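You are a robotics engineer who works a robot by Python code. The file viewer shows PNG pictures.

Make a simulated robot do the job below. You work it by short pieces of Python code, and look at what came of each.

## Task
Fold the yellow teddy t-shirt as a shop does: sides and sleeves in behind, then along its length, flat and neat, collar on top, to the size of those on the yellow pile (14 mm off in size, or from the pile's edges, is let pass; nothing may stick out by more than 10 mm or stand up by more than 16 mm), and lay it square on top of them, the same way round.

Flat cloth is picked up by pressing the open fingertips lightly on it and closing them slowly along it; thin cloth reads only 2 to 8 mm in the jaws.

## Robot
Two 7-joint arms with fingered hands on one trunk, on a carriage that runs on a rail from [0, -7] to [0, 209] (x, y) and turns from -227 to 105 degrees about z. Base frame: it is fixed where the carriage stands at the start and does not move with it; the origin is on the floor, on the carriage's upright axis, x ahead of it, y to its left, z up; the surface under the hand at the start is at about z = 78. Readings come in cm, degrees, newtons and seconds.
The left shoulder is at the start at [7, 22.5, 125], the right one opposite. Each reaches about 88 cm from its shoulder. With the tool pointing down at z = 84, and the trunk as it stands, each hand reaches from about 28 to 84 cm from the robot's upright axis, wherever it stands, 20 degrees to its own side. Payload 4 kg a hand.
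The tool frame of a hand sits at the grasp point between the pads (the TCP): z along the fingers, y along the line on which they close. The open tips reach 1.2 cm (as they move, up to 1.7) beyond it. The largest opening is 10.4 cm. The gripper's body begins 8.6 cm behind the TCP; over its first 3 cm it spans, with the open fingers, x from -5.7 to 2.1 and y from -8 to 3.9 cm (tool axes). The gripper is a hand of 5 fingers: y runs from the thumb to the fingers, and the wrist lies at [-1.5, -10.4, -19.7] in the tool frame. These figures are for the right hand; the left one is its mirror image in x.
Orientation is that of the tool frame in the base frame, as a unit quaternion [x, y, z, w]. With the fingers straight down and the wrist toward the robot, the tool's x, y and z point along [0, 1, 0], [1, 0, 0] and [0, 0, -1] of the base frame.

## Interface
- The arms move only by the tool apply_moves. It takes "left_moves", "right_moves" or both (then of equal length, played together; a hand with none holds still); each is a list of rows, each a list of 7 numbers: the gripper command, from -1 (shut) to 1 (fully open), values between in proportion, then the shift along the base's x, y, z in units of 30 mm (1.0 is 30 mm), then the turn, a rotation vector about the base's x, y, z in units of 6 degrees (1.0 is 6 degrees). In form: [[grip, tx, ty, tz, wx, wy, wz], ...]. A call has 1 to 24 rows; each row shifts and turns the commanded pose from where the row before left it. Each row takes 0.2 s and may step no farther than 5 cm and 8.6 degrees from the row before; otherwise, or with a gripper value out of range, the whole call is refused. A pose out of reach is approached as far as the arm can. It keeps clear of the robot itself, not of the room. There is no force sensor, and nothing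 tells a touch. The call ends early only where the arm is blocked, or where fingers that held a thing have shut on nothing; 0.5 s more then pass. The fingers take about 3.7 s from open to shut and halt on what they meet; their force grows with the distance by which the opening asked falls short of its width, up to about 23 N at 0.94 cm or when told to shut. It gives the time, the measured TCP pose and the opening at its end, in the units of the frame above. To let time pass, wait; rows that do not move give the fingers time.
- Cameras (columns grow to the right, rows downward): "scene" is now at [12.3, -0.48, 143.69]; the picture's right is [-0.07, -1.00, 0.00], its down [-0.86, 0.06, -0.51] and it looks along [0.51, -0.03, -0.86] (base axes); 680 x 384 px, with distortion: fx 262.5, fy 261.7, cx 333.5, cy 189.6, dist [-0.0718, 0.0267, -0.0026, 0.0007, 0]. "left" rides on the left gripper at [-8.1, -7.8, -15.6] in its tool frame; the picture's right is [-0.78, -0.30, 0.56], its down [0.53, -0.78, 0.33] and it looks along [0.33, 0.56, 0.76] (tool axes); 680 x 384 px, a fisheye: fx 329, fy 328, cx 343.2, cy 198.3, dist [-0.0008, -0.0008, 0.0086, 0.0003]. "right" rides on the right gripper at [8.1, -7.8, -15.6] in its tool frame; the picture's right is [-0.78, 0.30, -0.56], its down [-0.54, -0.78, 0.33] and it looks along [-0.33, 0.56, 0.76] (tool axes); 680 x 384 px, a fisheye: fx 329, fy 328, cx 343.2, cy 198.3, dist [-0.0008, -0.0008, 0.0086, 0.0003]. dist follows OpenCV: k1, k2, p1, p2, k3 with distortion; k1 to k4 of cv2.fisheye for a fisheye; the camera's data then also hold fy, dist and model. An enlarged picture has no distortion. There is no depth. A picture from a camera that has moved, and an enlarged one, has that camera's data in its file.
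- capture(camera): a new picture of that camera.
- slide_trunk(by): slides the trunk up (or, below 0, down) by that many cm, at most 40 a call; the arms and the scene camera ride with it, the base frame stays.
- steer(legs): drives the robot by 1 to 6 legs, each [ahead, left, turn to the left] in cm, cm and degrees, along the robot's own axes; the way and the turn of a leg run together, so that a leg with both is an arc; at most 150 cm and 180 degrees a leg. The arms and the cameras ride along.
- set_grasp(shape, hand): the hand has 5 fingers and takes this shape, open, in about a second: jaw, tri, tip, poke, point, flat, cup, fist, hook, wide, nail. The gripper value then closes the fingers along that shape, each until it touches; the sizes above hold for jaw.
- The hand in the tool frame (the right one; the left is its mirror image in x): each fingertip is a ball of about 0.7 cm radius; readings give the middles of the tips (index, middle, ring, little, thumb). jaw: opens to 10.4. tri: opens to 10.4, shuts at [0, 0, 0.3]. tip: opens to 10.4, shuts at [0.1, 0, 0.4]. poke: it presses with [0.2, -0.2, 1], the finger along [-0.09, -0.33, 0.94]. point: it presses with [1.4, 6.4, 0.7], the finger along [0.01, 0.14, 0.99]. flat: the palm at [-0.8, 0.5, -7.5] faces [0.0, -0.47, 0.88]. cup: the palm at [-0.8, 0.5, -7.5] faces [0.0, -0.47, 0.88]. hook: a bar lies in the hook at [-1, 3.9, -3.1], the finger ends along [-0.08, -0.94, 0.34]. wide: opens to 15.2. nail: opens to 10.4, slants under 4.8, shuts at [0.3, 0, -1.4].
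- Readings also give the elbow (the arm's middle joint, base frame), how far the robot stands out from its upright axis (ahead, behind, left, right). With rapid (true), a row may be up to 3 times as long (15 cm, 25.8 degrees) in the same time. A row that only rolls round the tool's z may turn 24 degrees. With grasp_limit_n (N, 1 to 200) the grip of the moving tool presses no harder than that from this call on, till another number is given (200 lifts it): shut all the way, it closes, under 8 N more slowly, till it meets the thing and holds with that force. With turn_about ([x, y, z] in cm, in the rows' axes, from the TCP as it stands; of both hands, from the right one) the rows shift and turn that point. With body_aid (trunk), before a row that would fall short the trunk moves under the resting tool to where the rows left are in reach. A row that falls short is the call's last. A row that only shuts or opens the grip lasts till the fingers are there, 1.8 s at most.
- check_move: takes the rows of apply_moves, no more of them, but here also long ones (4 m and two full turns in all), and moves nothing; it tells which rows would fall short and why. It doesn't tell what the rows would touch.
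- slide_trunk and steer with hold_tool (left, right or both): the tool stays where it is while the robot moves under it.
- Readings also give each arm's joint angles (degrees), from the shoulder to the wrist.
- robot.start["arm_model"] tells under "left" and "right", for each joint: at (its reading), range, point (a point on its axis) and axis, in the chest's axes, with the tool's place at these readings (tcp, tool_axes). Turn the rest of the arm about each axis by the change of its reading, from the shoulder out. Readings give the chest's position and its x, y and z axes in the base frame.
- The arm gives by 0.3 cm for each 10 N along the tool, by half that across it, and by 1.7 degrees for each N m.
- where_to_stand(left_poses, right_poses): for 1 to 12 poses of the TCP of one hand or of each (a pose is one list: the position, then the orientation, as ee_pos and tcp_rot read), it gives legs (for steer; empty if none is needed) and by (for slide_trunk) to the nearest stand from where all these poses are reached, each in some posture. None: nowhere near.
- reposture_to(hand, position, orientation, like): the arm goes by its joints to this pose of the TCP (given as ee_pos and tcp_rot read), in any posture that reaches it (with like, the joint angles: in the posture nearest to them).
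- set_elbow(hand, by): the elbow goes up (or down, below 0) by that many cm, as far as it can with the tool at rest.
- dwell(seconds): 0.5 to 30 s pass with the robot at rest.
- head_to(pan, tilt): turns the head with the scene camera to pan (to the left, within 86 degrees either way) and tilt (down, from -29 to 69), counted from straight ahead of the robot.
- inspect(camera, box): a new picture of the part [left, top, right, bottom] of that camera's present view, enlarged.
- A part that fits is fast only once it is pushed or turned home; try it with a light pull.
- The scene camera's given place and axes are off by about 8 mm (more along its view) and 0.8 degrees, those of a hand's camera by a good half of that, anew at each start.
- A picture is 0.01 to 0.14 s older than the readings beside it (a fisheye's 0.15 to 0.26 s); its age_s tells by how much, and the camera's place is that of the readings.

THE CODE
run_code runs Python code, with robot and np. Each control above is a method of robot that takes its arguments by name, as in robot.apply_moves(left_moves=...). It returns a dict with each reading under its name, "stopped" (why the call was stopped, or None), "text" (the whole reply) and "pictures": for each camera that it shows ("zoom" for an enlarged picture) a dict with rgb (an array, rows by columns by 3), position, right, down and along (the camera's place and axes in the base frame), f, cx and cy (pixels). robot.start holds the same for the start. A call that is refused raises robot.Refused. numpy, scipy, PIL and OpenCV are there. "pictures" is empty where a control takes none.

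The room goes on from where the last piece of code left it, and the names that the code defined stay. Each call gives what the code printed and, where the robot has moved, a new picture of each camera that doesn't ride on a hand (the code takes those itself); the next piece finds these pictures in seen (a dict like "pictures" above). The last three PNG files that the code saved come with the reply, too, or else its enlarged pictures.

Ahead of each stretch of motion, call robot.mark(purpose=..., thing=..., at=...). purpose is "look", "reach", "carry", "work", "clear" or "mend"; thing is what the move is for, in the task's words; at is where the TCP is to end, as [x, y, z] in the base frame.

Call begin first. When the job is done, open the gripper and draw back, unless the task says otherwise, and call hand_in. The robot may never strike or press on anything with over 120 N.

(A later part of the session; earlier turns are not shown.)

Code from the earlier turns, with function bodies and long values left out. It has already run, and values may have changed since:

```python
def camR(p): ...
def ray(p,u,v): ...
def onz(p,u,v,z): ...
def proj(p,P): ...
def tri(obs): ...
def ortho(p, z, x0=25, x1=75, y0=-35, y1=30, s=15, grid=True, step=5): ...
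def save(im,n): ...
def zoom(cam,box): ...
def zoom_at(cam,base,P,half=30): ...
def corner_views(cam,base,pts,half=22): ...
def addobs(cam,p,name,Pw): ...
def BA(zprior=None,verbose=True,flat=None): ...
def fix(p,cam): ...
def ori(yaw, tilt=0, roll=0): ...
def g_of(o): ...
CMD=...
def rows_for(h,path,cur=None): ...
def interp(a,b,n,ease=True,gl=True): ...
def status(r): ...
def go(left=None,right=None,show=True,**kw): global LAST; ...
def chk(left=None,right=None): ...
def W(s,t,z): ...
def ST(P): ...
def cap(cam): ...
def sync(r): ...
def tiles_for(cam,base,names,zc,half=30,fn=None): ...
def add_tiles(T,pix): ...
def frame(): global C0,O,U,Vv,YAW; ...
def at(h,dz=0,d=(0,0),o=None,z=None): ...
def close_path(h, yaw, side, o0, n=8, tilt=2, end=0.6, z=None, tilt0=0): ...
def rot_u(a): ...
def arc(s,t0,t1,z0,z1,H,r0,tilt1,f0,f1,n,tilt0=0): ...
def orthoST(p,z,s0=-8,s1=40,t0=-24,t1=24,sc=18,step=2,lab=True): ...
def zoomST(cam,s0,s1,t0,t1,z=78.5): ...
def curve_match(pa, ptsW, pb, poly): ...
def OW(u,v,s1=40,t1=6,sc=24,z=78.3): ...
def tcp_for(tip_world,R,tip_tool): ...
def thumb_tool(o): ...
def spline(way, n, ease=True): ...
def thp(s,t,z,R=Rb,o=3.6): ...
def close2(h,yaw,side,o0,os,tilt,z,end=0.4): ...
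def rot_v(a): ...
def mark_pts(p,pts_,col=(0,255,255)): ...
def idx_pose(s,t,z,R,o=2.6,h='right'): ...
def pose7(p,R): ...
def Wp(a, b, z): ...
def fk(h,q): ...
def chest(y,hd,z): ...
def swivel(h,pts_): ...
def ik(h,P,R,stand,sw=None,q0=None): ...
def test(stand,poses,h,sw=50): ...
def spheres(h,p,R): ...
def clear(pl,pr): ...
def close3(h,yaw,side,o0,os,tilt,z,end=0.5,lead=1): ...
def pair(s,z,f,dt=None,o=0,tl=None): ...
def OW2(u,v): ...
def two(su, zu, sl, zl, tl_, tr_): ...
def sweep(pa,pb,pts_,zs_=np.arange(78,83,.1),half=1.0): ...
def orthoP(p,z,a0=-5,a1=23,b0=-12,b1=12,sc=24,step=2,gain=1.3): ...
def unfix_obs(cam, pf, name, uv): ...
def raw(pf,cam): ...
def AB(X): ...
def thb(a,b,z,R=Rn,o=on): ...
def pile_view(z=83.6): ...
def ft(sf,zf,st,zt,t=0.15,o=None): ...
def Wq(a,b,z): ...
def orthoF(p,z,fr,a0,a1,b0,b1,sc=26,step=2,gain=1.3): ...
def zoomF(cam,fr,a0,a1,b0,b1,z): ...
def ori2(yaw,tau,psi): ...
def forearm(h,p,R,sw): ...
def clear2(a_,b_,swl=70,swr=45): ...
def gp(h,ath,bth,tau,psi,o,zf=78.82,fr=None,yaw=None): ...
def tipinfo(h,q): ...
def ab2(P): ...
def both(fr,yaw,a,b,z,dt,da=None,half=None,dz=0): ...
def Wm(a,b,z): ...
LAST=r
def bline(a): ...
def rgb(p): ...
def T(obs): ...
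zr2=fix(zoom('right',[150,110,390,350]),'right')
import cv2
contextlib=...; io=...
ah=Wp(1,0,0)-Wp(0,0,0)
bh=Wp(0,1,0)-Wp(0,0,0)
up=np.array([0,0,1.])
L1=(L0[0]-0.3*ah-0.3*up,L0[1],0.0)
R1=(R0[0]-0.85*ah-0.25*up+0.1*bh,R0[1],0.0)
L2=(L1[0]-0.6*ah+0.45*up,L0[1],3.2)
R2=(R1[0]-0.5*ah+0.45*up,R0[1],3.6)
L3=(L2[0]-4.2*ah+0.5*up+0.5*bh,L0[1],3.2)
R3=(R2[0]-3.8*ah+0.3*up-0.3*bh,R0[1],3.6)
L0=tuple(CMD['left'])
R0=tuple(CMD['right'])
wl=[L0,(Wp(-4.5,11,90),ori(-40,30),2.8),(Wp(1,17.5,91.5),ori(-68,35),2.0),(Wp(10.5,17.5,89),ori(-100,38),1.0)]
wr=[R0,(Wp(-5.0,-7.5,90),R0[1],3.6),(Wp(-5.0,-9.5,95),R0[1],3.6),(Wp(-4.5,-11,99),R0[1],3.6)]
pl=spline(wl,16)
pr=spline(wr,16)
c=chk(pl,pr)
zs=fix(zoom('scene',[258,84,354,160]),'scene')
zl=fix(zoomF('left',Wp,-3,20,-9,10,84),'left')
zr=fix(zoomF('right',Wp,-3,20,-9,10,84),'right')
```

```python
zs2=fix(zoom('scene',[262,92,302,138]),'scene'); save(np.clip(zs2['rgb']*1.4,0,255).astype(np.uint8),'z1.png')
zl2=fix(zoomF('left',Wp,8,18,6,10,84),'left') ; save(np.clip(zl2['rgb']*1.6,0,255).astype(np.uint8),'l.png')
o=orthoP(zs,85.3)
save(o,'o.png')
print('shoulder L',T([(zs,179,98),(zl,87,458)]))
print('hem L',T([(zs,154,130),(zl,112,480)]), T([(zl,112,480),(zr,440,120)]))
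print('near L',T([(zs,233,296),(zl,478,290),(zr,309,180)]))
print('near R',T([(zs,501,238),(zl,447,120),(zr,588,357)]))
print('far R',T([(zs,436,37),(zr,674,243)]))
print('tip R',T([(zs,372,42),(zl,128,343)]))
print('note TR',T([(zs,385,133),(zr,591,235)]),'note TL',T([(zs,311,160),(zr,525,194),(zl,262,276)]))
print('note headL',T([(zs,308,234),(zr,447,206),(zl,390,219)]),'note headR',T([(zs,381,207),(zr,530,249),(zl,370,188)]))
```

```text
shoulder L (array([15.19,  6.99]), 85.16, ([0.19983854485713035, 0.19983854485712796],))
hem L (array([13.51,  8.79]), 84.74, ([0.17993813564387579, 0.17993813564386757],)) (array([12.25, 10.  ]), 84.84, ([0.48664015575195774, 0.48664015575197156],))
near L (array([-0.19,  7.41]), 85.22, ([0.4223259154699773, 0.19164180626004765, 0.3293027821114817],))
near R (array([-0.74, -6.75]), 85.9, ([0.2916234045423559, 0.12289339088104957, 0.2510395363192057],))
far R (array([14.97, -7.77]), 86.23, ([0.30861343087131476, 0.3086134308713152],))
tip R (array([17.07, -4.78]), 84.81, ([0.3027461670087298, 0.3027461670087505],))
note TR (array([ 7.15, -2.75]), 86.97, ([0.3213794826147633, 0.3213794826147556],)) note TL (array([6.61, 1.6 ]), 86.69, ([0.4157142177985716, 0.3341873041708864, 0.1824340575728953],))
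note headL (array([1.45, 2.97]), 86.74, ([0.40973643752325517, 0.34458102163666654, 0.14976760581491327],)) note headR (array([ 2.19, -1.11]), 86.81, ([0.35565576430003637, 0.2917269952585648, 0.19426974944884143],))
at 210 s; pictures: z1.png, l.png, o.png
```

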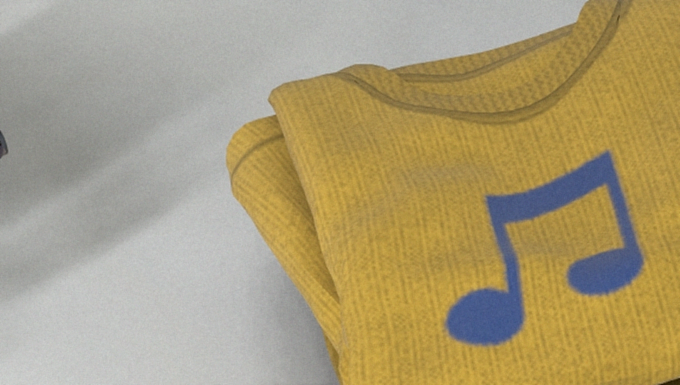

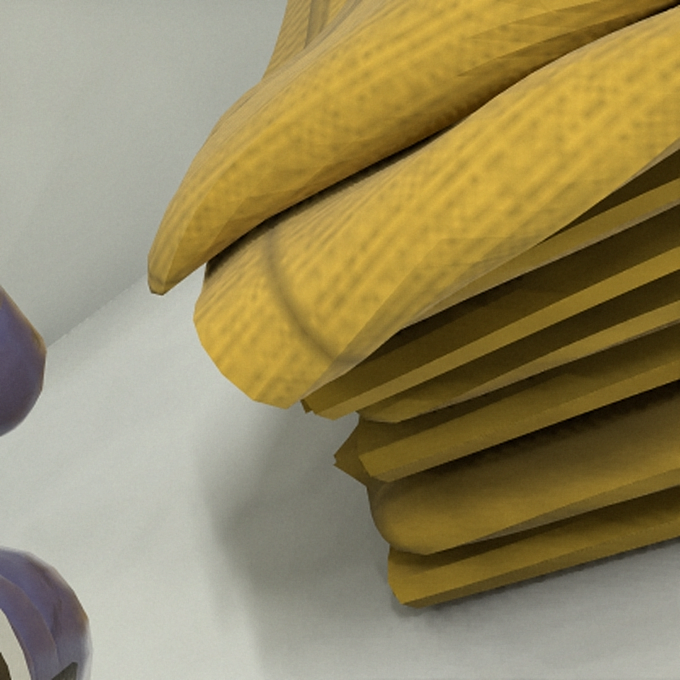

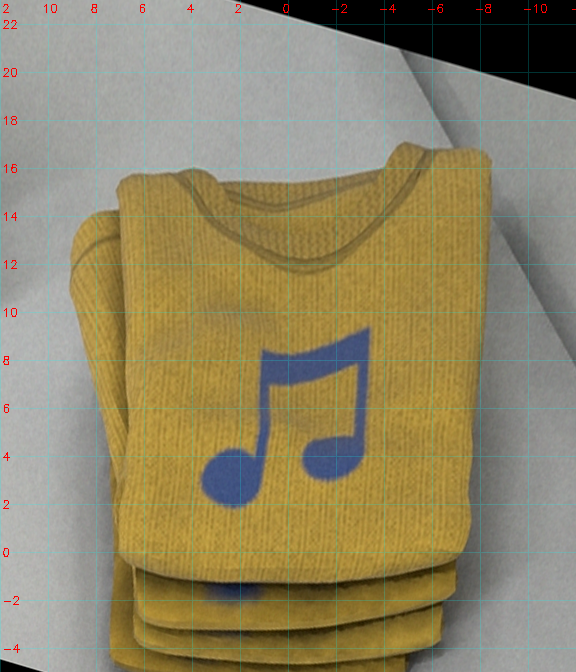

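```python
def sideview(p,bf,a0=-3,a1=19,z0=78,z1=89,sc=40,gain=1.6):
    aa=np.arange(a1,a0,-1/sc); zz=np.arange(z1,z0,-1/sc)
    A,Z=np.meshgrid(aa,zz); B=bf(A)
    P=Wp(0,0,0)[None]+A.reshape(-1,1)*ah+B.reshape(-1,1)*bh+Z.reshape(-1,1)*up
    uv=proj(p,P).astype(np.float32)
    im=cv2.remap(p['rgb'],uv[:,0].reshape(A.shape),uv[:,1].reshape(A.shape),cv2.INTER_LINEAR)
    im=np.clip(im*gain,0,255).astype(np.uint8)
    for a in range(a0+1,a1,2):
        x=int((a1-a)*sc); cv2.line(im,(x,0),(x,im.shape[0]),(0,200,255),1); cv2.putText(im,str(a),(x+2,12),0,0.45,(255,0,0),1)
    for z in range(z0,z1):
        y=int((z1-z)*sc); cv2.line(im,(0,y),(im.shape[1],y),(0,200,255),1); cv2.putText(im,str(z),(2,y-2),0,0.45,(255,0,0),1)
    return im
save(sideview(zl,lambda A:np.interp(A,[2,5,9,12.2,15],[7,7.3,8.1,8.7,8.7])),'l.png')
save(sideview(zl,lambda A:A*0+7.0),'l2.png')
zs4=fix(zoom('scene',[266,98,292,130]),'scene')
save(orthoP(zs4,84.9,2,17,3,11,sc=70,step=20,gain=1.5),'o.png')
print(AB(zl['position']),zl['position'])
```

```text
[-2.75003597 29.62607789] [57.45777192  0.34479547 96.27011227]
at 210 s; pictures: l.png, l2.png, o.png
```

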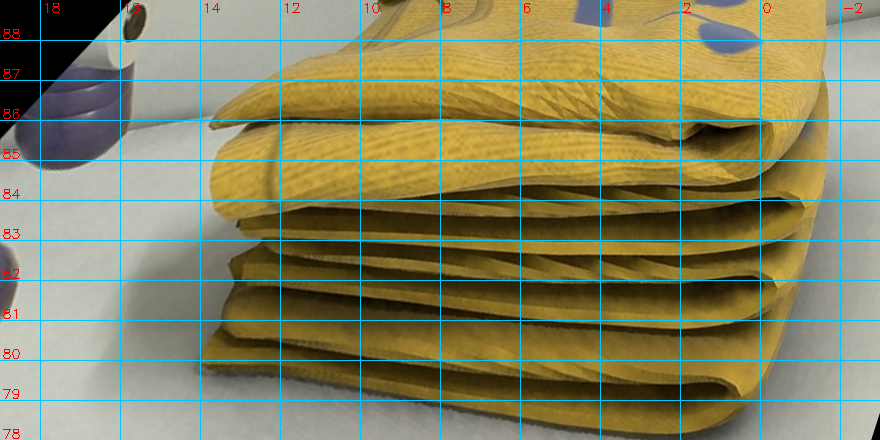

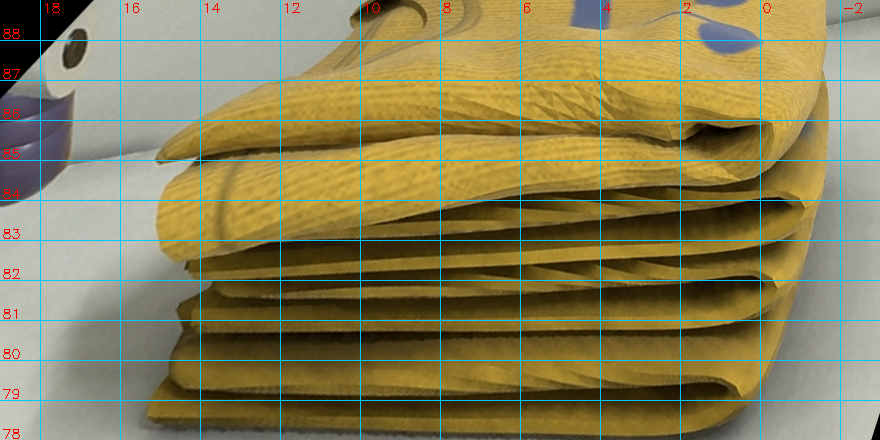

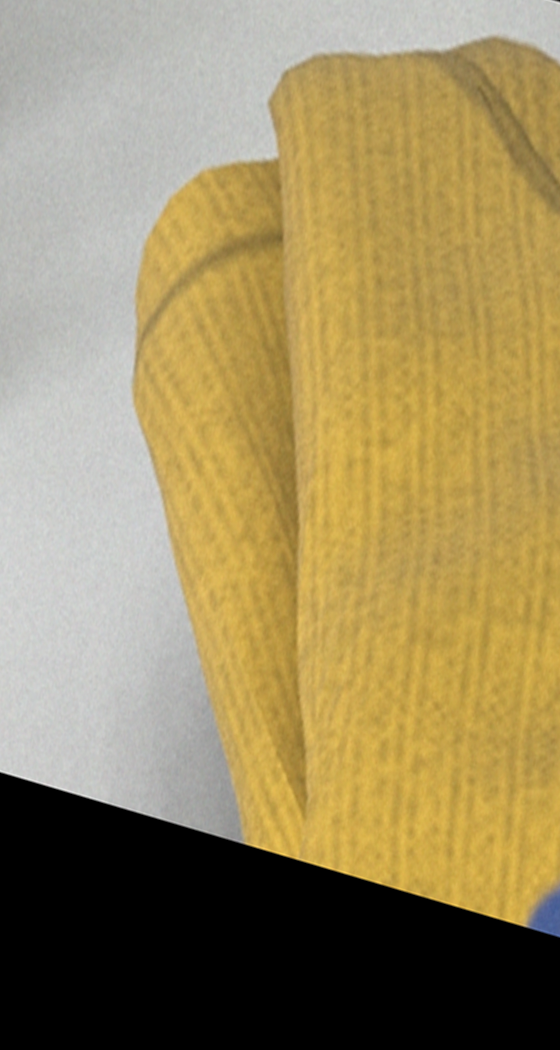

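```python
TIPS=np.array(LAST['left_fingertips'])
def mid(a,b,z,R,o=1.0):
    return (Wp(a,b,z)-R.apply(TIPS[1]),R,o)
def showtips(p):
    print([ (np.round(AB(p[0]+p[1].apply(t)),1).tolist(),round(float((p[0]+p[1].apply(t))[2]),2)) for t in TIPS])
for roll in (-5,0,5):
    print(roll); showtips(mid(11.4,7.5,84.6,ori(-117,38,roll)))
for roll in (-5,5):
  for yaw,tilt in((-117,38),(-117,34),(-114,38)):
    way=[tuple(CMD['left']),mid(11.3,12.5,85.2,ori(-108,tilt,roll*.6)),mid(11.4,9.9,84.15,ori(-110,tilt,roll)),mid(11.4,7.2,84.7,ori(yaw,tilt,roll))]
    with contextlib.redirect_stdout(io.StringIO()):
        c=chk(spline(way,14),None)
    print(roll,yaw,tilt,c['text'][:150].replace('\n',' | '))
```

```text
-5
[([9.7, 7.5], 84.69), ([11.4, 7.5], 84.6), ([13.1, 7.7], 84.93), ([14.7, 8.3], 85.94), ([10.3, 9.7], 83.23)]
0
[([9.7, 7.5], 84.57), ([11.4, 7.5], 84.6), ([13.0, 7.8], 85.05), ([14.6, 8.5], 86.16), ([10.3, 9.6], 83.16)]
5
[([9.7, 7.4], 84.46), ([11.4, 7.5], 84.6), ([13.0, 7.9], 85.16), ([14.4, 8.7], 86.38), ([10.3, 9.6], 83.09)]
-5 -117 38 every row is in reach | left fingertips at the last pose, as now bent (base frame): [[57.5, -25.4, 84.9], [59.0, -26.2, 84.9], [60.5, -26.8, 85.2], [62.
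-5 -117 34 every row is in reach | left fingertips at the last pose, as now bent (base frame): [[57.5, -25.4, 84.9], [59.0, -26.2, 84.9], [60.4, -26.8, 85.2], [62.
-5 -114 38 every row is in reach | left fingertips at the last pose, as now bent (base frame): [[57.4, -25.4, 84.9], [58.9, -26.2, 84.9], [60.5, -26.7, 85.2], [62.
5 -117 38 every row is in reach | left fingertips at the last pose, as now bent (base frame): [[57.4, -25.5, 84.7], [58.9, -26.2, 84.9], [60.4, -26.6, 85.4], [62.
5 -117 34 every row is in reach | left fingertips at the last pose, as now bent (base frame): [[57.4, -25.5, 84.7], [58.9, -26.1, 84.9], [60.4, -26.7, 85.4], [62.
5 -114 38 every row is in reach | left fingertips at the last pose, as now bent (base frame): [[57.4, -25.6, 84.7], [59.0, -26.1, 84.9], [60.5, -26.5, 85.4], [62.
at 210 s; pictures: scene
```

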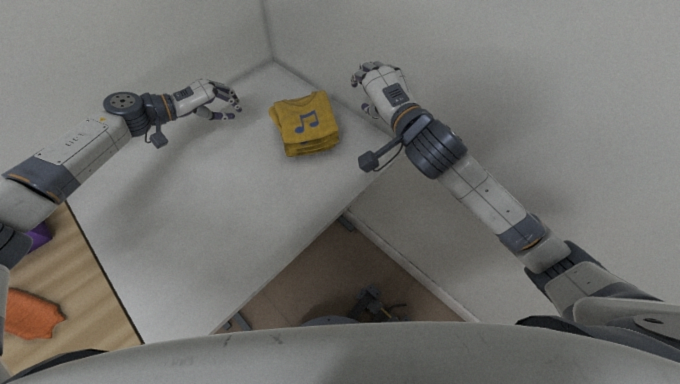

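```python
p1=mid(11.4,10.1,84.1,ori(-110,38,-5))
ap=spline([tuple(CMD['left']),mid(11.2,13.0,85.4,ori(-107,38,-3)),p1],8)
p2=mid(11.4,8.4,84.5,ori(-115,38,-5))
pu=interp(p1,p2,7,False)
robot.mark(purpose="work",thing="tuck the hem corner of the folded t-shirt in",at=[float(v) for v in p2[0]])
r=go(ap+pu,None)
def look(box=[262,92,302,138]):
    global zs2,zl2,zr2
    zs2=fix(zoom('scene',box),'scene'); save(np.clip(zs2['rgb']*1.4,0,255).astype(np.uint8),'z1.png')
    zl2=fix(zoomF('left',Wp,3,17,4,10,84.5),'left') ; save(np.clip(zl2['rgb']*1.6,0,255).astype(np.uint8),'l.png')
    zr2=fix(zoomF('right',Wp,0,17,0,11,85),'right') ; save(np.clip(zr2['rgb']*1.5,0,255).astype(np.uint8),'r.png')
look([250,88,310,138])
```

```text
t 213.4 stopped None
left [59.12, -23.53, 84.28] err [-0.08 -0.09  0.08] [ 0.1  0.1 -0.1] open 1.08 elbow [49.7, 16.2, 101.8]
    tips [[-0.63, 1.28, 0.48], [1.05, 1.24, 0.5], [2.69, 1.3, -0.02], [4.27, 1.5, -1.28], [0.0, -1.34, 0.31]] z [84.74, 84.58, 84.9, 85.9, 83.21]
right [36.23, -34.38, 99.07] err [-0.   -0.04  0.07] [-0.2  0.   0.1] open 3.51 elbow [-13.3, -31.8, 91.5]
    tips [[0.62, 2.52, 0.45], [-1.07, 2.4, 0.43], [-2.69, 2.53, -0.06], [-4.28, 2.72, -1.2], [0.01, -2.56, 0.3]] z [100.58, 100.71, 101.32, 102.4, 96.96]
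at 214 s; pictures: scene, z1.png, l.png, r.png
```

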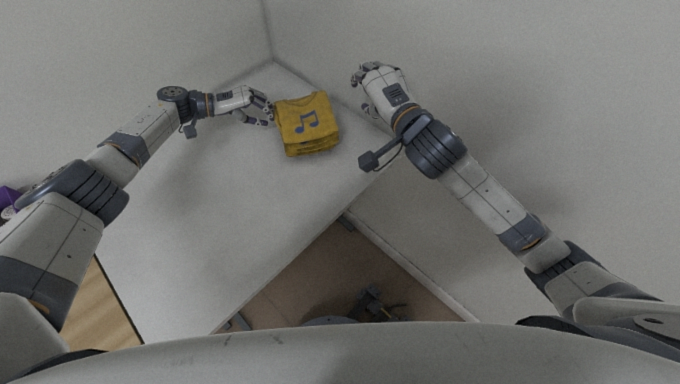

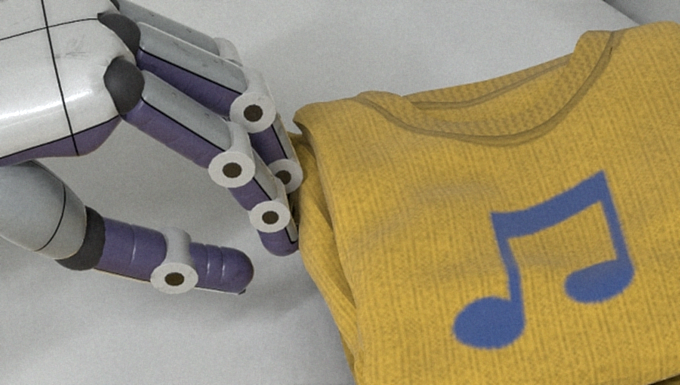

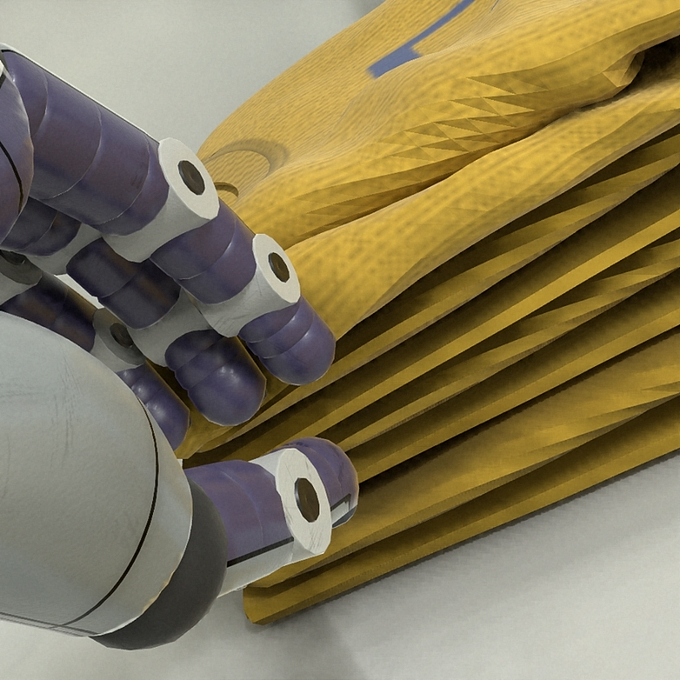

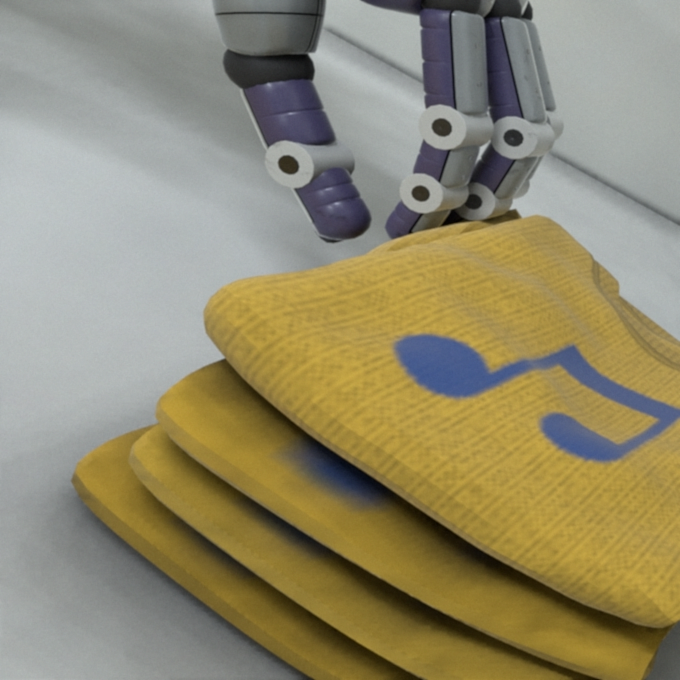

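```python
zs5=fix(zoom('scene',[266,98,292,130]),'scene')
o1=orthoP(zs4,84.9,2,17,3,11,sc=60,step=20,gain=1.5); o2=orthoP(zs5,84.9,2,17,3,11,sc=60,step=20,gain=1.5)
im=np.hstack([o1,o2])
for k in (0,1):
    for b in (7,8,9): 
        x=int((11-b)*60)+k*o1.shape[1]; cv2.line(im,(x,0),(x,im.shape[0]),(0,200,255),1)
save(im,'o.png')
```

```text
at 214 s; pictures: o.png
```

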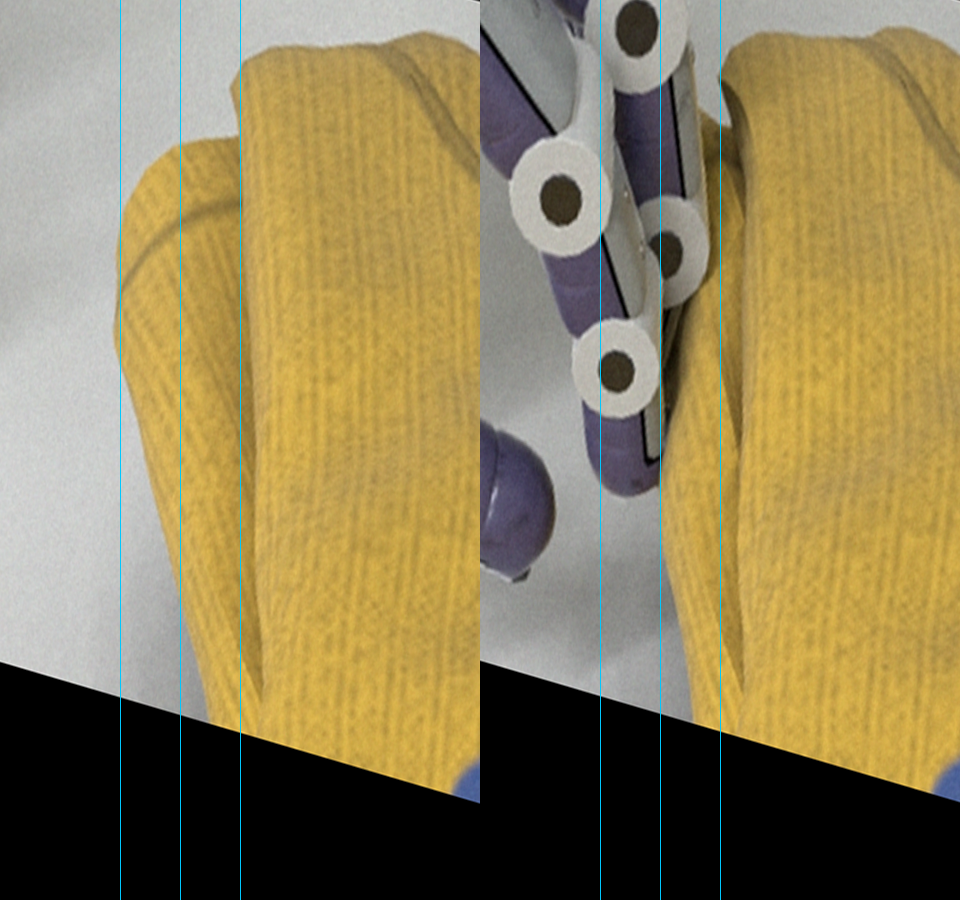

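```python
FT=np.array([0.6,10.6,-2.0])
def flatp(a,b,z,R): return (Wp(a,b,z)-R.apply(FT),R,10.4)
for yaw,tilt in((-117,8),(-110,8),(-117,2)):
    R=ori(yaw,tilt)
    c0=tuple(CMD['left'])
    way=[c0,(c0[0]+3*bh+0.3*up,c0[1],1.0),(flatp(12,12,88,R)[0],R,1.0),flatp(12,9,85,R),flatp(12,5,85,R)]
    with contextlib.redirect_stdout(io.StringIO()):
        c=chk(spline(way,20),None)
    print(yaw,tilt,c['text'][:200].replace('\n',' | '))
    print(np.round(flatp(12,12,88,R)[0],1), np.round(flatp(12,12,88,R)[0]+R.apply([1.5,-10.4,-19.7]),1))
```

```text
-117 8 every row is in reach | left fingertips at the last pose, as now bent (base frame): [[61.3, -19.9, 81.5], [62.8, -20.7, 81.5], [64.2, -21.4, 81.9], [65.7, -22.2, 83.1], [63.0, -18.0, 81.2]]
[ 65.9 -12.8  84.5] [ 73.2  -1.9 102.6]
-110 8 every row is in reach | left fingertips at the last pose, as now bent (base frame): [[60.3, -19.6, 81.5], [61.8, -20.2, 81.5], [63.3, -20.8, 81.9], [64.8, -21.3, 83.1], [61.7, -17.5, 81.2]]
[ 64.7 -12.4  84.5] [ 70.6  -0.7 102.6]
-117 2 every row is in reach | left fingertips at the last pose, as now bent (base frame): [[61.5, -19.6, 82.4], [63.0, -20.4, 82.4], [64.4, -21.2, 82.8], [65.7, -22.0, 84.0], [63.1, -17.6, 82.5]]
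[ 66.1 -12.6  85.6] [ 72.4  -3.4 105. ]
at 214 s; pictures: scene
```

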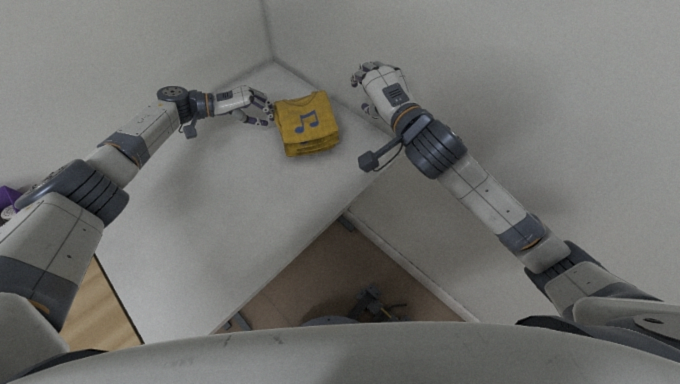

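```python
c0=tuple(CMD['left'])
Rf=ori(-113,8)
pe=(flatp(12,12.5,88,Rf)[0],Rf,5.0)
way=[c0,(c0[0]+3*bh+0.2*up,ori(-115,35,-4),1.3),(c0[0]+8*bh+0.8*up,ori(-114,21,-2),3.0),pe]
robot.mark(purpose="work",thing="tuck the hem corner of the folded t-shirt in",at=[float(v) for v in pe[0]])
r=go(spline(way,10),None)
look([250,88,310,138])
zs5=fix(zoom('scene',[266,98,292,130]),'scene')
def cmp(za,zb,z=84.9):
    o1=orthoP(za,z,2,17,3,11,sc=50,step=20,gain=1.5); o2=orthoP(zb,z,2,17,3,11,sc=50,step=20,gain=1.5)
    im=np.hstack([o1,o2])
    for k in (0,1):
        for b in (6,7,8,9): 
            x=int((11-b)*50)+k*o1.shape[1]; cv2.line(im,(x,0),(x,im.shape[0]),(0,200,255),1); cv2.putText(im,str(b),(x+2,12),0,0.45,(255,0,0),1)
    for a in range(4,17,2):
        y=int((17-a)*50); cv2.line(im,(0,y),(30,y),(0,200,255),1); cv2.putText(im,str(a),(2,y-2),0,0.45,(255,0,0),1)
    return im
save(cmp(zs4,zs5),'o.png')
```

```text
t 216.1 stopped None
left [65.46, -12.26, 84.7] err [-0.04 -0.12  0.16] [-0.1 -0.1  0.3] open 4.89 elbow [53.3, 24.7, 108.6]
    tips [[-0.53, 3.17, 0.35], [1.08, 3.19, 0.42], [2.63, 3.22, 0.01], [4.36, 3.44, -1.12], [0.05, -3.34, 0.34]] z [84.8, 84.73, 85.15, 86.3, 83.9]
right [36.23, -34.36, 99.08] err [-0.   -0.02  0.08] [-0.2  0.   0.1] open 3.51 elbow [-13.3, -31.8, 91.5]
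    tips [[0.62, 2.52, 0.45], [-1.07, 2.4, 0.43], [-2.69, 2.53, -0.06], [-4.28, 2.72, -1.2], [0.01, -2.56, 0.3]] z [100.59, 100.72, 101.33, 102.41, 96.97]
at 216 s; pictures: scene, l.png, r.png, o.png
```

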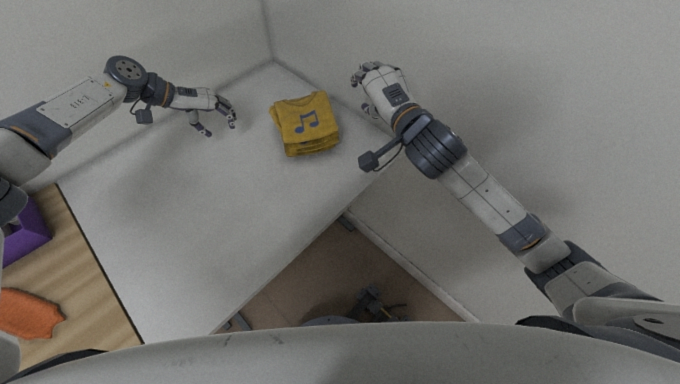

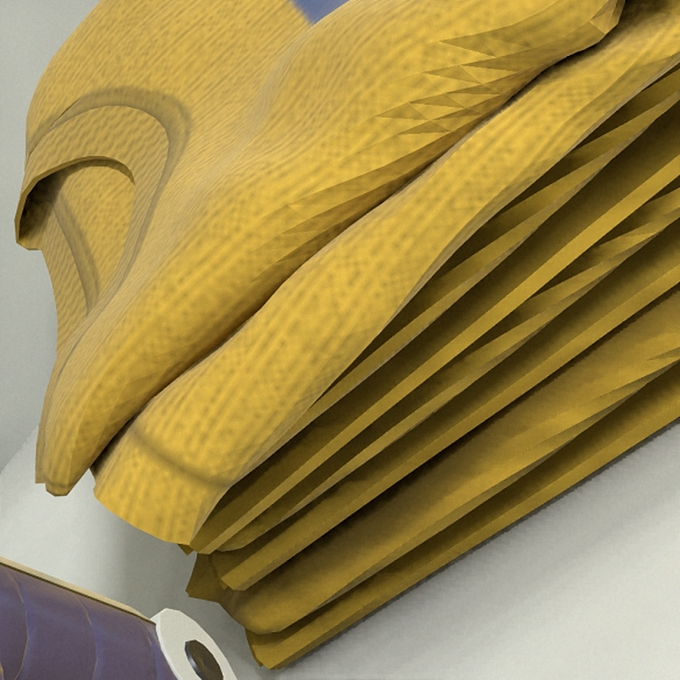

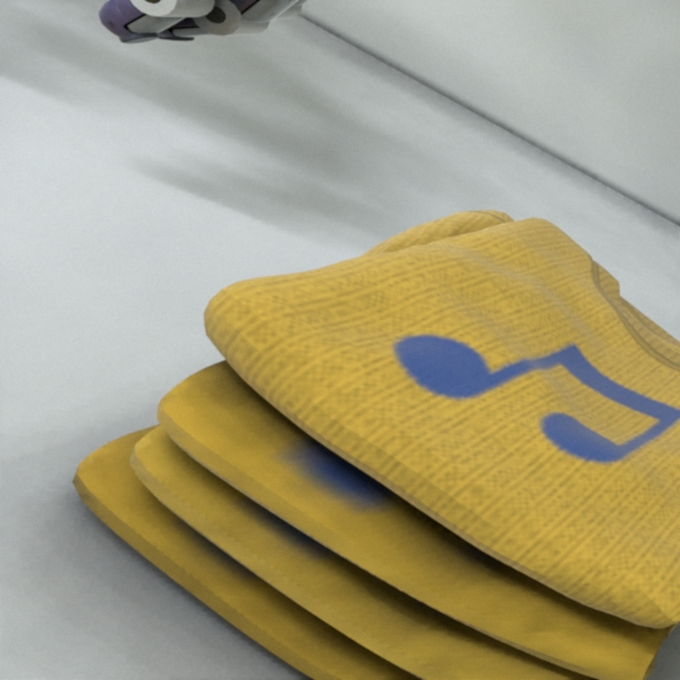

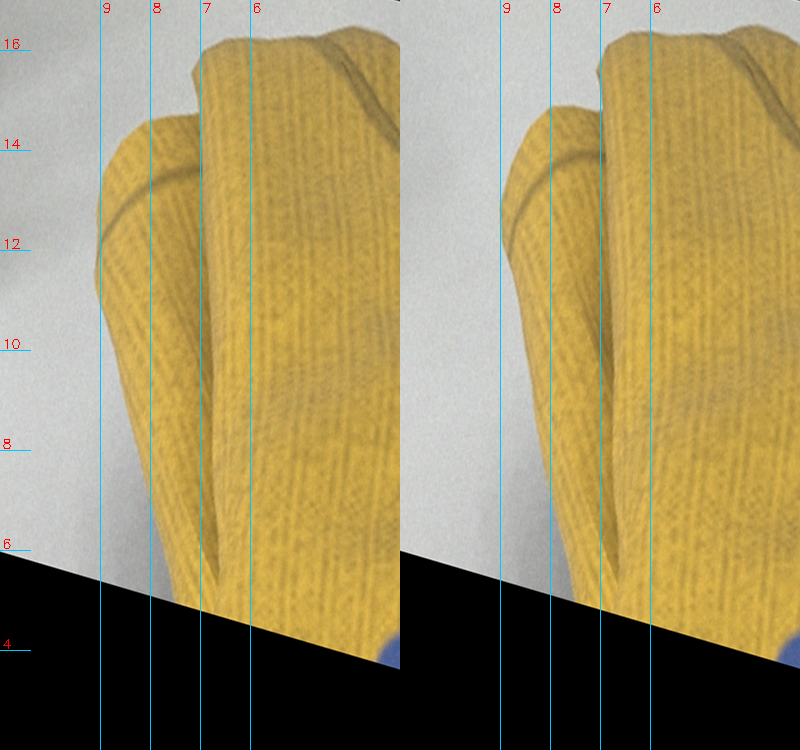

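```python
r=robot.set_grasp(shape='flat',hand='left')
print(r['text'][:900])
LASTF=r
FTS=np.array(r['left_fingertips']); print(FTS, r['left_opening'])
from scipy.spatial.transform import Rotation as Rot
Pm=np.array(r['left_ee_pos']); Rm=Rot.from_quat(r['left_tcp_rot'])
for t in FTS:
    X=Pm+Rm.apply(t); print(np.round(AB(X),2),round(X[2],2))
z=zoom('scene',[150,60,350,175]); save(z['rgb'],'z1.png')
save(cap('left')['rgb'],'l.png')
zr2=fix(zoomF('right',Wp,3,17,2,22,86),'right') ; save(np.clip(zr2['rgb']*1.5,0,255).astype(np.uint8),'r.png')
```

```text
time_s: 217.0
left_ee_pos: [65.44, -12.23, 84.7]
left_tcp_rot: [0.978, -0.196, -0.013, 0.069]
left_opening: 9.6
left_shape: flat
left_fingertips: [[-1.09, 9.1, -1.85], [1.01, 9.92, -1.21], [3.19, 8.98, -1.69], [5.29, 7.12, -3.05], [-4.64, 5.45, -4.66]]
left_joint angles: [69.5, 45.2, -78.7, 61.1, -58.1, 58.7, 108.8]
left_elbow: [53.3, 24.8, 108.6]
right_ee_pos: [36.23, -34.36, 99.08]
right_tcp_rot: [0.737, 0.533, 0.186, 0.371]
right_opening: 3.51
right_shape: jaw
right_fingertips: [[0.62, 2.52, 0.45], [-1.07, 2.4, 0.43], [-2.69, 2.53, -0.06], [-4.28, 2.72, -1.2], [0.01, -2.56, 0.3]]
right_joint angles: [22.4, 35.6, -35.6, 126.0, -4.8, -44.6, 38.2]
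right_elbow: [-13.3, -31.8, 91.5]
trunk travel left (down, up): [-66.6, 27.4]
robot x, y, heading: [0.1, 11.48, -42.0]
stands out: [73.0, 156.0, 171.0, 49.0]
chest position: [0.02, 11.82, 117.09]
chest axes: [[0.7428, -0.6695, 0.0], [0.6695, 0.
[[-1.09  9.1  -1.85]
 [ 1.01  9.92 -1.21]
 [ 3.19  8.98 -1.69]
 [ 5.29  7.12 -3.05]
 [-4.64  5.45 -4.66]] 9.6
[10.21 13.68] 87.8
[12.39 13.02] 87.29
[14.45 14.25] 87.64
[16.31 16.5 ] 88.73
[ 6.23 17.27] 90.07
at 217 s; pictures: scene, z1.png, l.png, r.png
```

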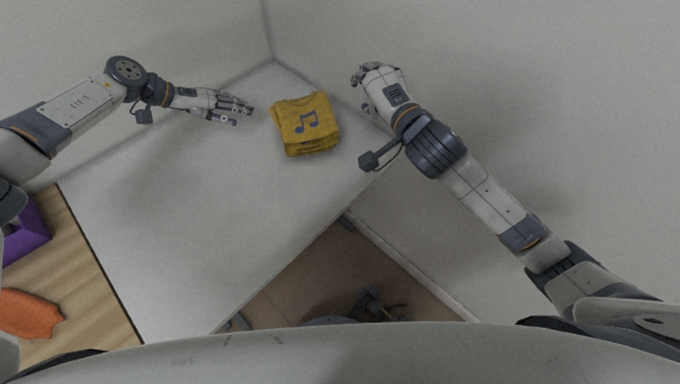

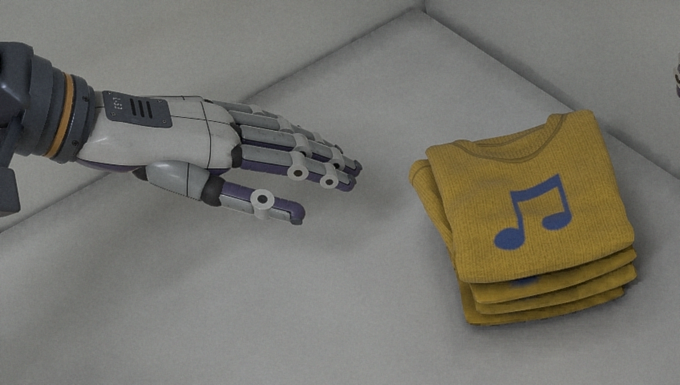

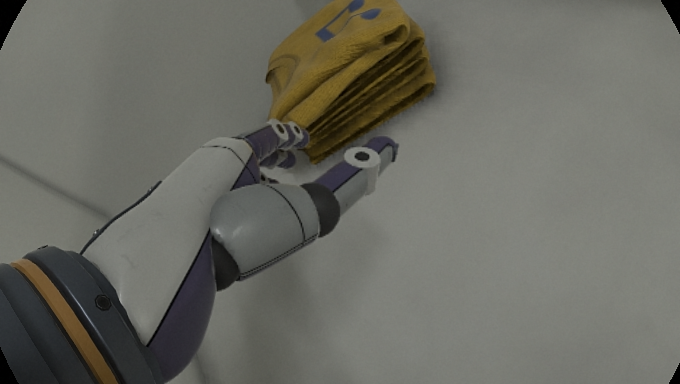

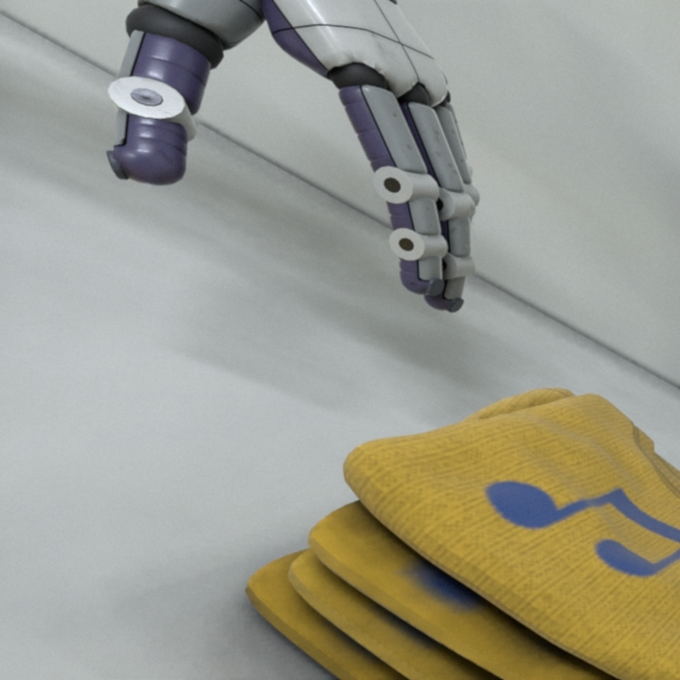

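```python
zz=fix(z,'scene')
d=tri([(zz,330,181),(zr2,405,244)]); p=tri([(zz,298,173),(zr2,392,185)])
print(d,p)
d=d[0];p=p[0]
v=d-p; print('slope PIP-DIP',np.degrees(np.arctan2(v[2],np.hypot(v[0],v[1]))))
tip=Pm+Rm.apply(FTS[0]); v=tip-d; print('DIP-tip',np.round(AB(tip)-AB(d),2),v[2])
CMD['left'][2]=10.4
def fl(a,b,z,R): return (Wp(a,b,z)-R.apply(FTS[1]),R,10.4)
def showF(p): print([(np.round(AB(p[0]+p[1].apply(t)),1).tolist(),round(float((p[0]+p[1].apply(t))[2]),2)) for t in FTS])
for yaw,tilt in((-108,25),(-112,25),(-110,29)):
    R=ori(yaw,tilt)
    way=[tuple(CMD['left']),fl(11.8,9.2,86.6,R),fl(11.8,8.7,85.0,R),fl(11.6,4.6,85.05,R)]
    with contextlib.redirect_stdout(io.StringIO()):
        c=chk(spline(way,14),None)
    print(yaw,tilt,c['text'][:100].replace('\n',' | ')); showF(way[2]); showF(way[3])
```

```text
(array([ 59.51731331, -17.48354387,  89.87301968]), [0.5397557595405746, 0.5397557595405804]) (array([ 60.37994559, -15.80395958,  91.4403737 ]), [0.3351149591147057, 0.3351149591147095])
slope PIP-DIP -39.69596996863476
DIP-tip [ 2.51 -1.35] -2.0682671716080847
-108 25 every row is in reach | left fingertips at the last pose, as now bent (base frame): [[56.1, -27.0, 85.
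[([9.5, 9.3], 85.23), ([11.8, 8.7], 85.0), ([13.7, 10.2], 85.04), ([15.4, 12.8], 85.48), ([5.2, 13.0], 86.24)]
[([9.3, 5.2], 85.28), ([11.6, 4.6], 85.05), ([13.5, 6.1], 85.09), ([15.2, 8.7], 85.53), ([5.0, 8.9], 86.29)]
-112 25 every row is in reach | left fingertips at the last pose, as now bent (base frame): [[56.2, -26.9, 85.
[([9.6, 9.5], 85.23), ([11.8, 8.7], 85.0), ([13.8, 10.0], 85.04), ([15.6, 12.5], 85.48), ([5.5, 13.5], 86.24)]
[([9.4, 5.4], 85.28), ([11.6, 4.6], 85.05), ([13.6, 5.9], 85.09), ([15.4, 8.4], 85.53), ([5.3, 9.4], 86.29)]
-110 29 every row is in reach | left fingertips at the last pose, as now bent (base frame): [[56.2, -26.9, 85.
[([9.6, 9.4], 85.16), ([11.8, 8.7], 85.0), ([13.8, 10.1], 84.96), ([15.5, 12.7], 85.25), ([5.3, 13.3], 85.85)]
[([9.4, 5.3], 85.21), ([11.6, 4.6], 85.05), ([13.6, 6.0], 85.01), ([15.3, 8.6], 85.3), ([5.1, 9.2], 85.9)]
at 217 s; pictures: scene
```

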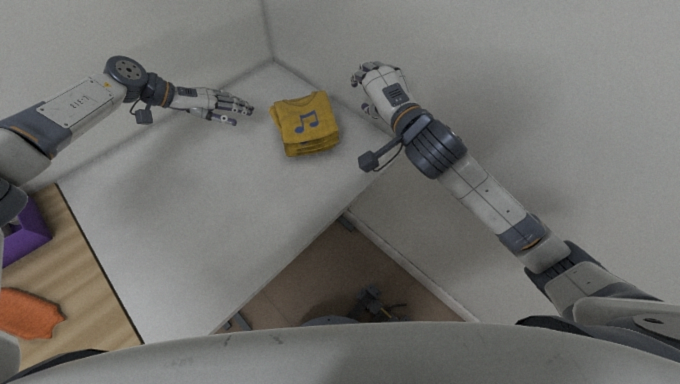

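```python
RT=ori(-111,29)
q1=fl(11.9,8.75,84.8,RT); q2=fl(11.9,7.1,84.8,RT)
ap=spline([tuple(CMD['left']),fl(12.0,10.2,87.0,ori(-111.5,24)),fl(11.9,9.0,86.0,RT),q1],9)
robot.mark(purpose="work",thing="tuck the hem flap in under the upper half",at=[float(v) for v in q2[0]])
r=go(ap+interp(q1,q2,6,False),None)
def look2():
    global zs5,zl2,zr2
    zs5=fix(zoom('scene',[266,98,292,130]),'scene'); save(cmp(zs4,zs5),'o.png')
    zl2=fix(zoomF('left',Wp,3,17,4,10,84.5),'left') ; save(np.clip(zl2['rgb']*1.6,0,255).astype(np.uint8),'l.png')
    zr2=fix(zoomF('right',Wp,0,17,0,11,85),'right') ; save(np.clip(zr2['rgb']*1.5,0,255).astype(np.uint8),'r.png')
look2()
```

```text
t 220.4 stopped None
left [61.26, -18.68, 79.04] err [-0.05 -0.13  0.11] [ 0.2 -0.   0.3] open 0.0 elbow [50.3, 22.2, 101.0]
    tips [[-1.2, 9.56, -2.35], [1.05, 10.63, -1.96], [3.31, 9.77, -2.47], [5.49, 7.59, -3.63], [-4.18, 5.61, -4.67]] z [85.71, 85.88, 85.91, 85.88, 85.84]
right [36.23, -34.36, 99.08] err [-0.   -0.02  0.08] [-0.2  0.   0.1] open 3.51 elbow [-13.3, -31.8, 91.5]
    tips [[0.62, 2.52, 0.45], [-1.07, 2.4, 0.43], [-2.69, 2.53, -0.06], [-4.28, 2.72, -1.2], [0.01, -2.56, 0.3]] z [100.59, 100.72, 101.33, 102.41, 96.97]
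at 220 s; pictures: scene, o.png, l.png, r.png
```

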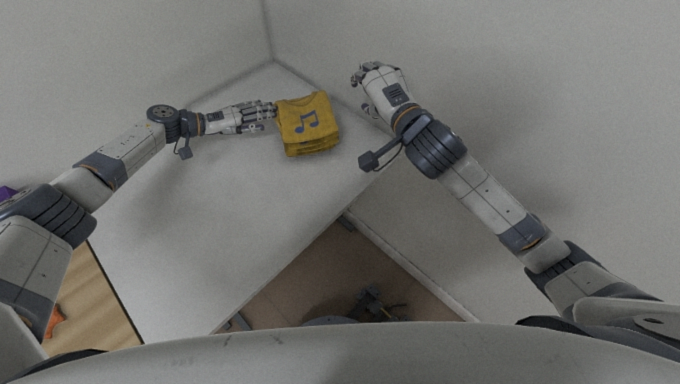

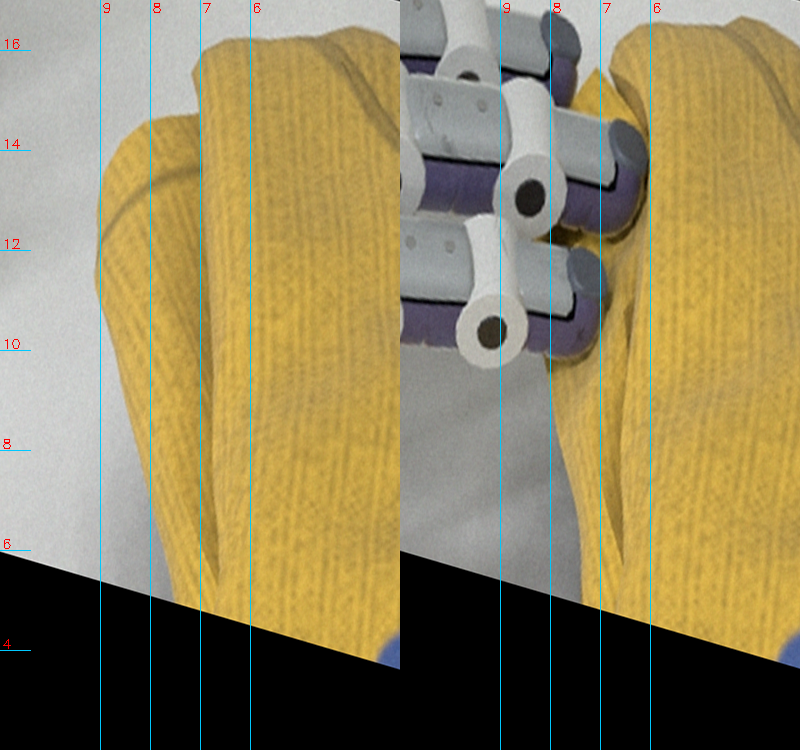

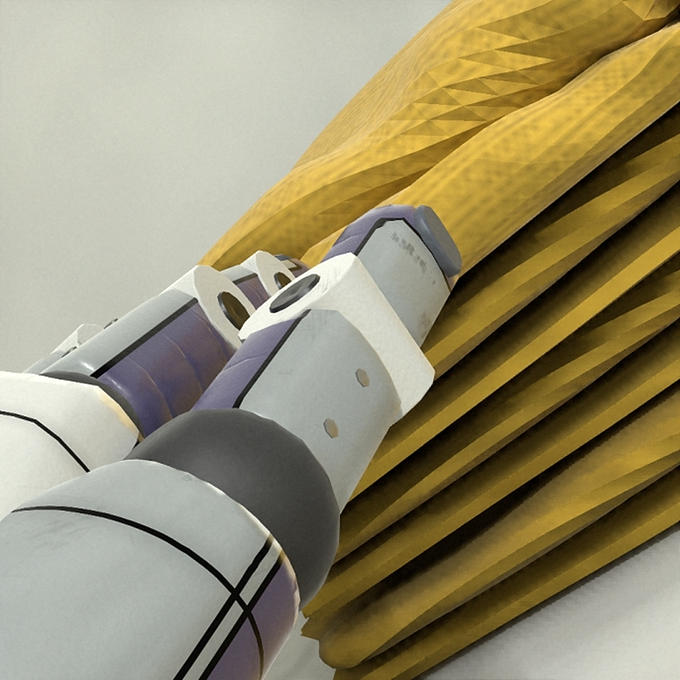

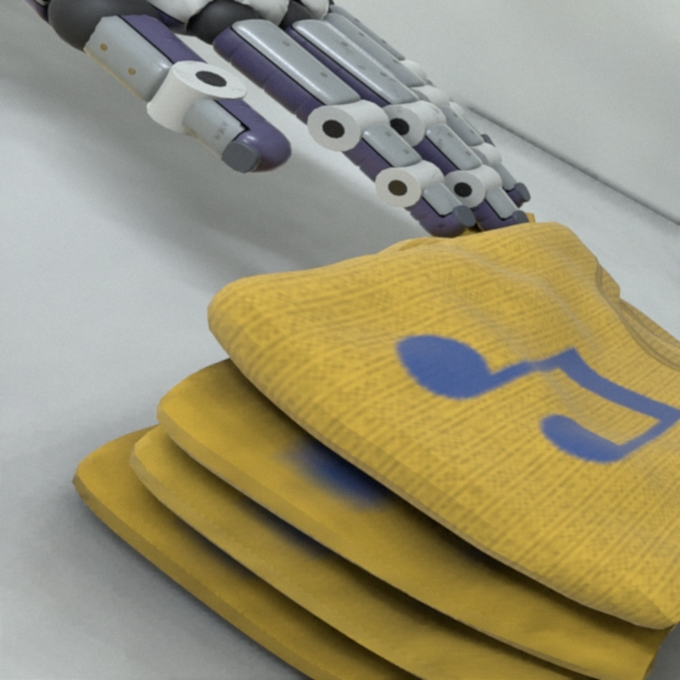

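```python
FTS=np.array(LAST['left_fingertips'])
c0=tuple(CMD['left']); showF(c0)
RT=ori(-111,24)
q0=fl(12.0,7.9,85.75,ori(-111,27)); q1=fl(12.0,8.35,84.8,RT); q2=fl(12.0,6.5,84.8,RT)
showF(q1); showF(q2)
ap=spline([c0,q0,q1],6)
r=go(ap+interp(q1,q2,7,False),None)
look2()
```

```text
[([9.6, 7.7], 85.62), ([12.0, 6.9], 85.8), ([14.1, 8.2], 85.83), ([15.9, 10.9], 85.79), ([6.0, 11.8], 85.74)]
[([9.6, 9.2], 84.72), ([12.0, 8.3], 84.8), ([14.1, 9.6], 84.92), ([15.9, 12.4], 85.09), ([6.0, 13.3], 85.23)]
[([9.6, 7.3], 84.72), ([12.0, 6.5], 84.8), ([14.1, 7.8], 84.92), ([15.9, 10.5], 85.09), ([6.0, 11.4], 85.23)]
t 223.3 stopped None
left [61.3, -18.47, 78.82] err [-0.06 -0.14  0.13] [-0.   0.1  0.3] open 0.0 elbow [50.8, 22.1, 102.0]
    tips [[-1.2, 9.56, -2.35], [1.05, 10.63, -1.96], [3.31, 9.77, -2.47], [5.49, 7.59, -3.63], [-4.18, 5.61, -4.67]] z [84.87, 84.94, 85.06, 85.22, 85.38]
right [36.23, -34.36, 99.08] err [-0.   -0.02  0.08] [-0.2  0.   0.1] open 3.51 elbow [-13.3, -31.8, 91.5]
    tips [[0.62, 2.52, 0.45], [-1.07, 2.4, 0.43], [-2.69, 2.53, -0.06], [-4.28, 2.72, -1.2], [0.01, -2.56, 0.3]] z [100.59, 100.72, 101.33, 102.41, 96.97]
at 223 s; pictures: scene, o.png, l.png, r.png
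```

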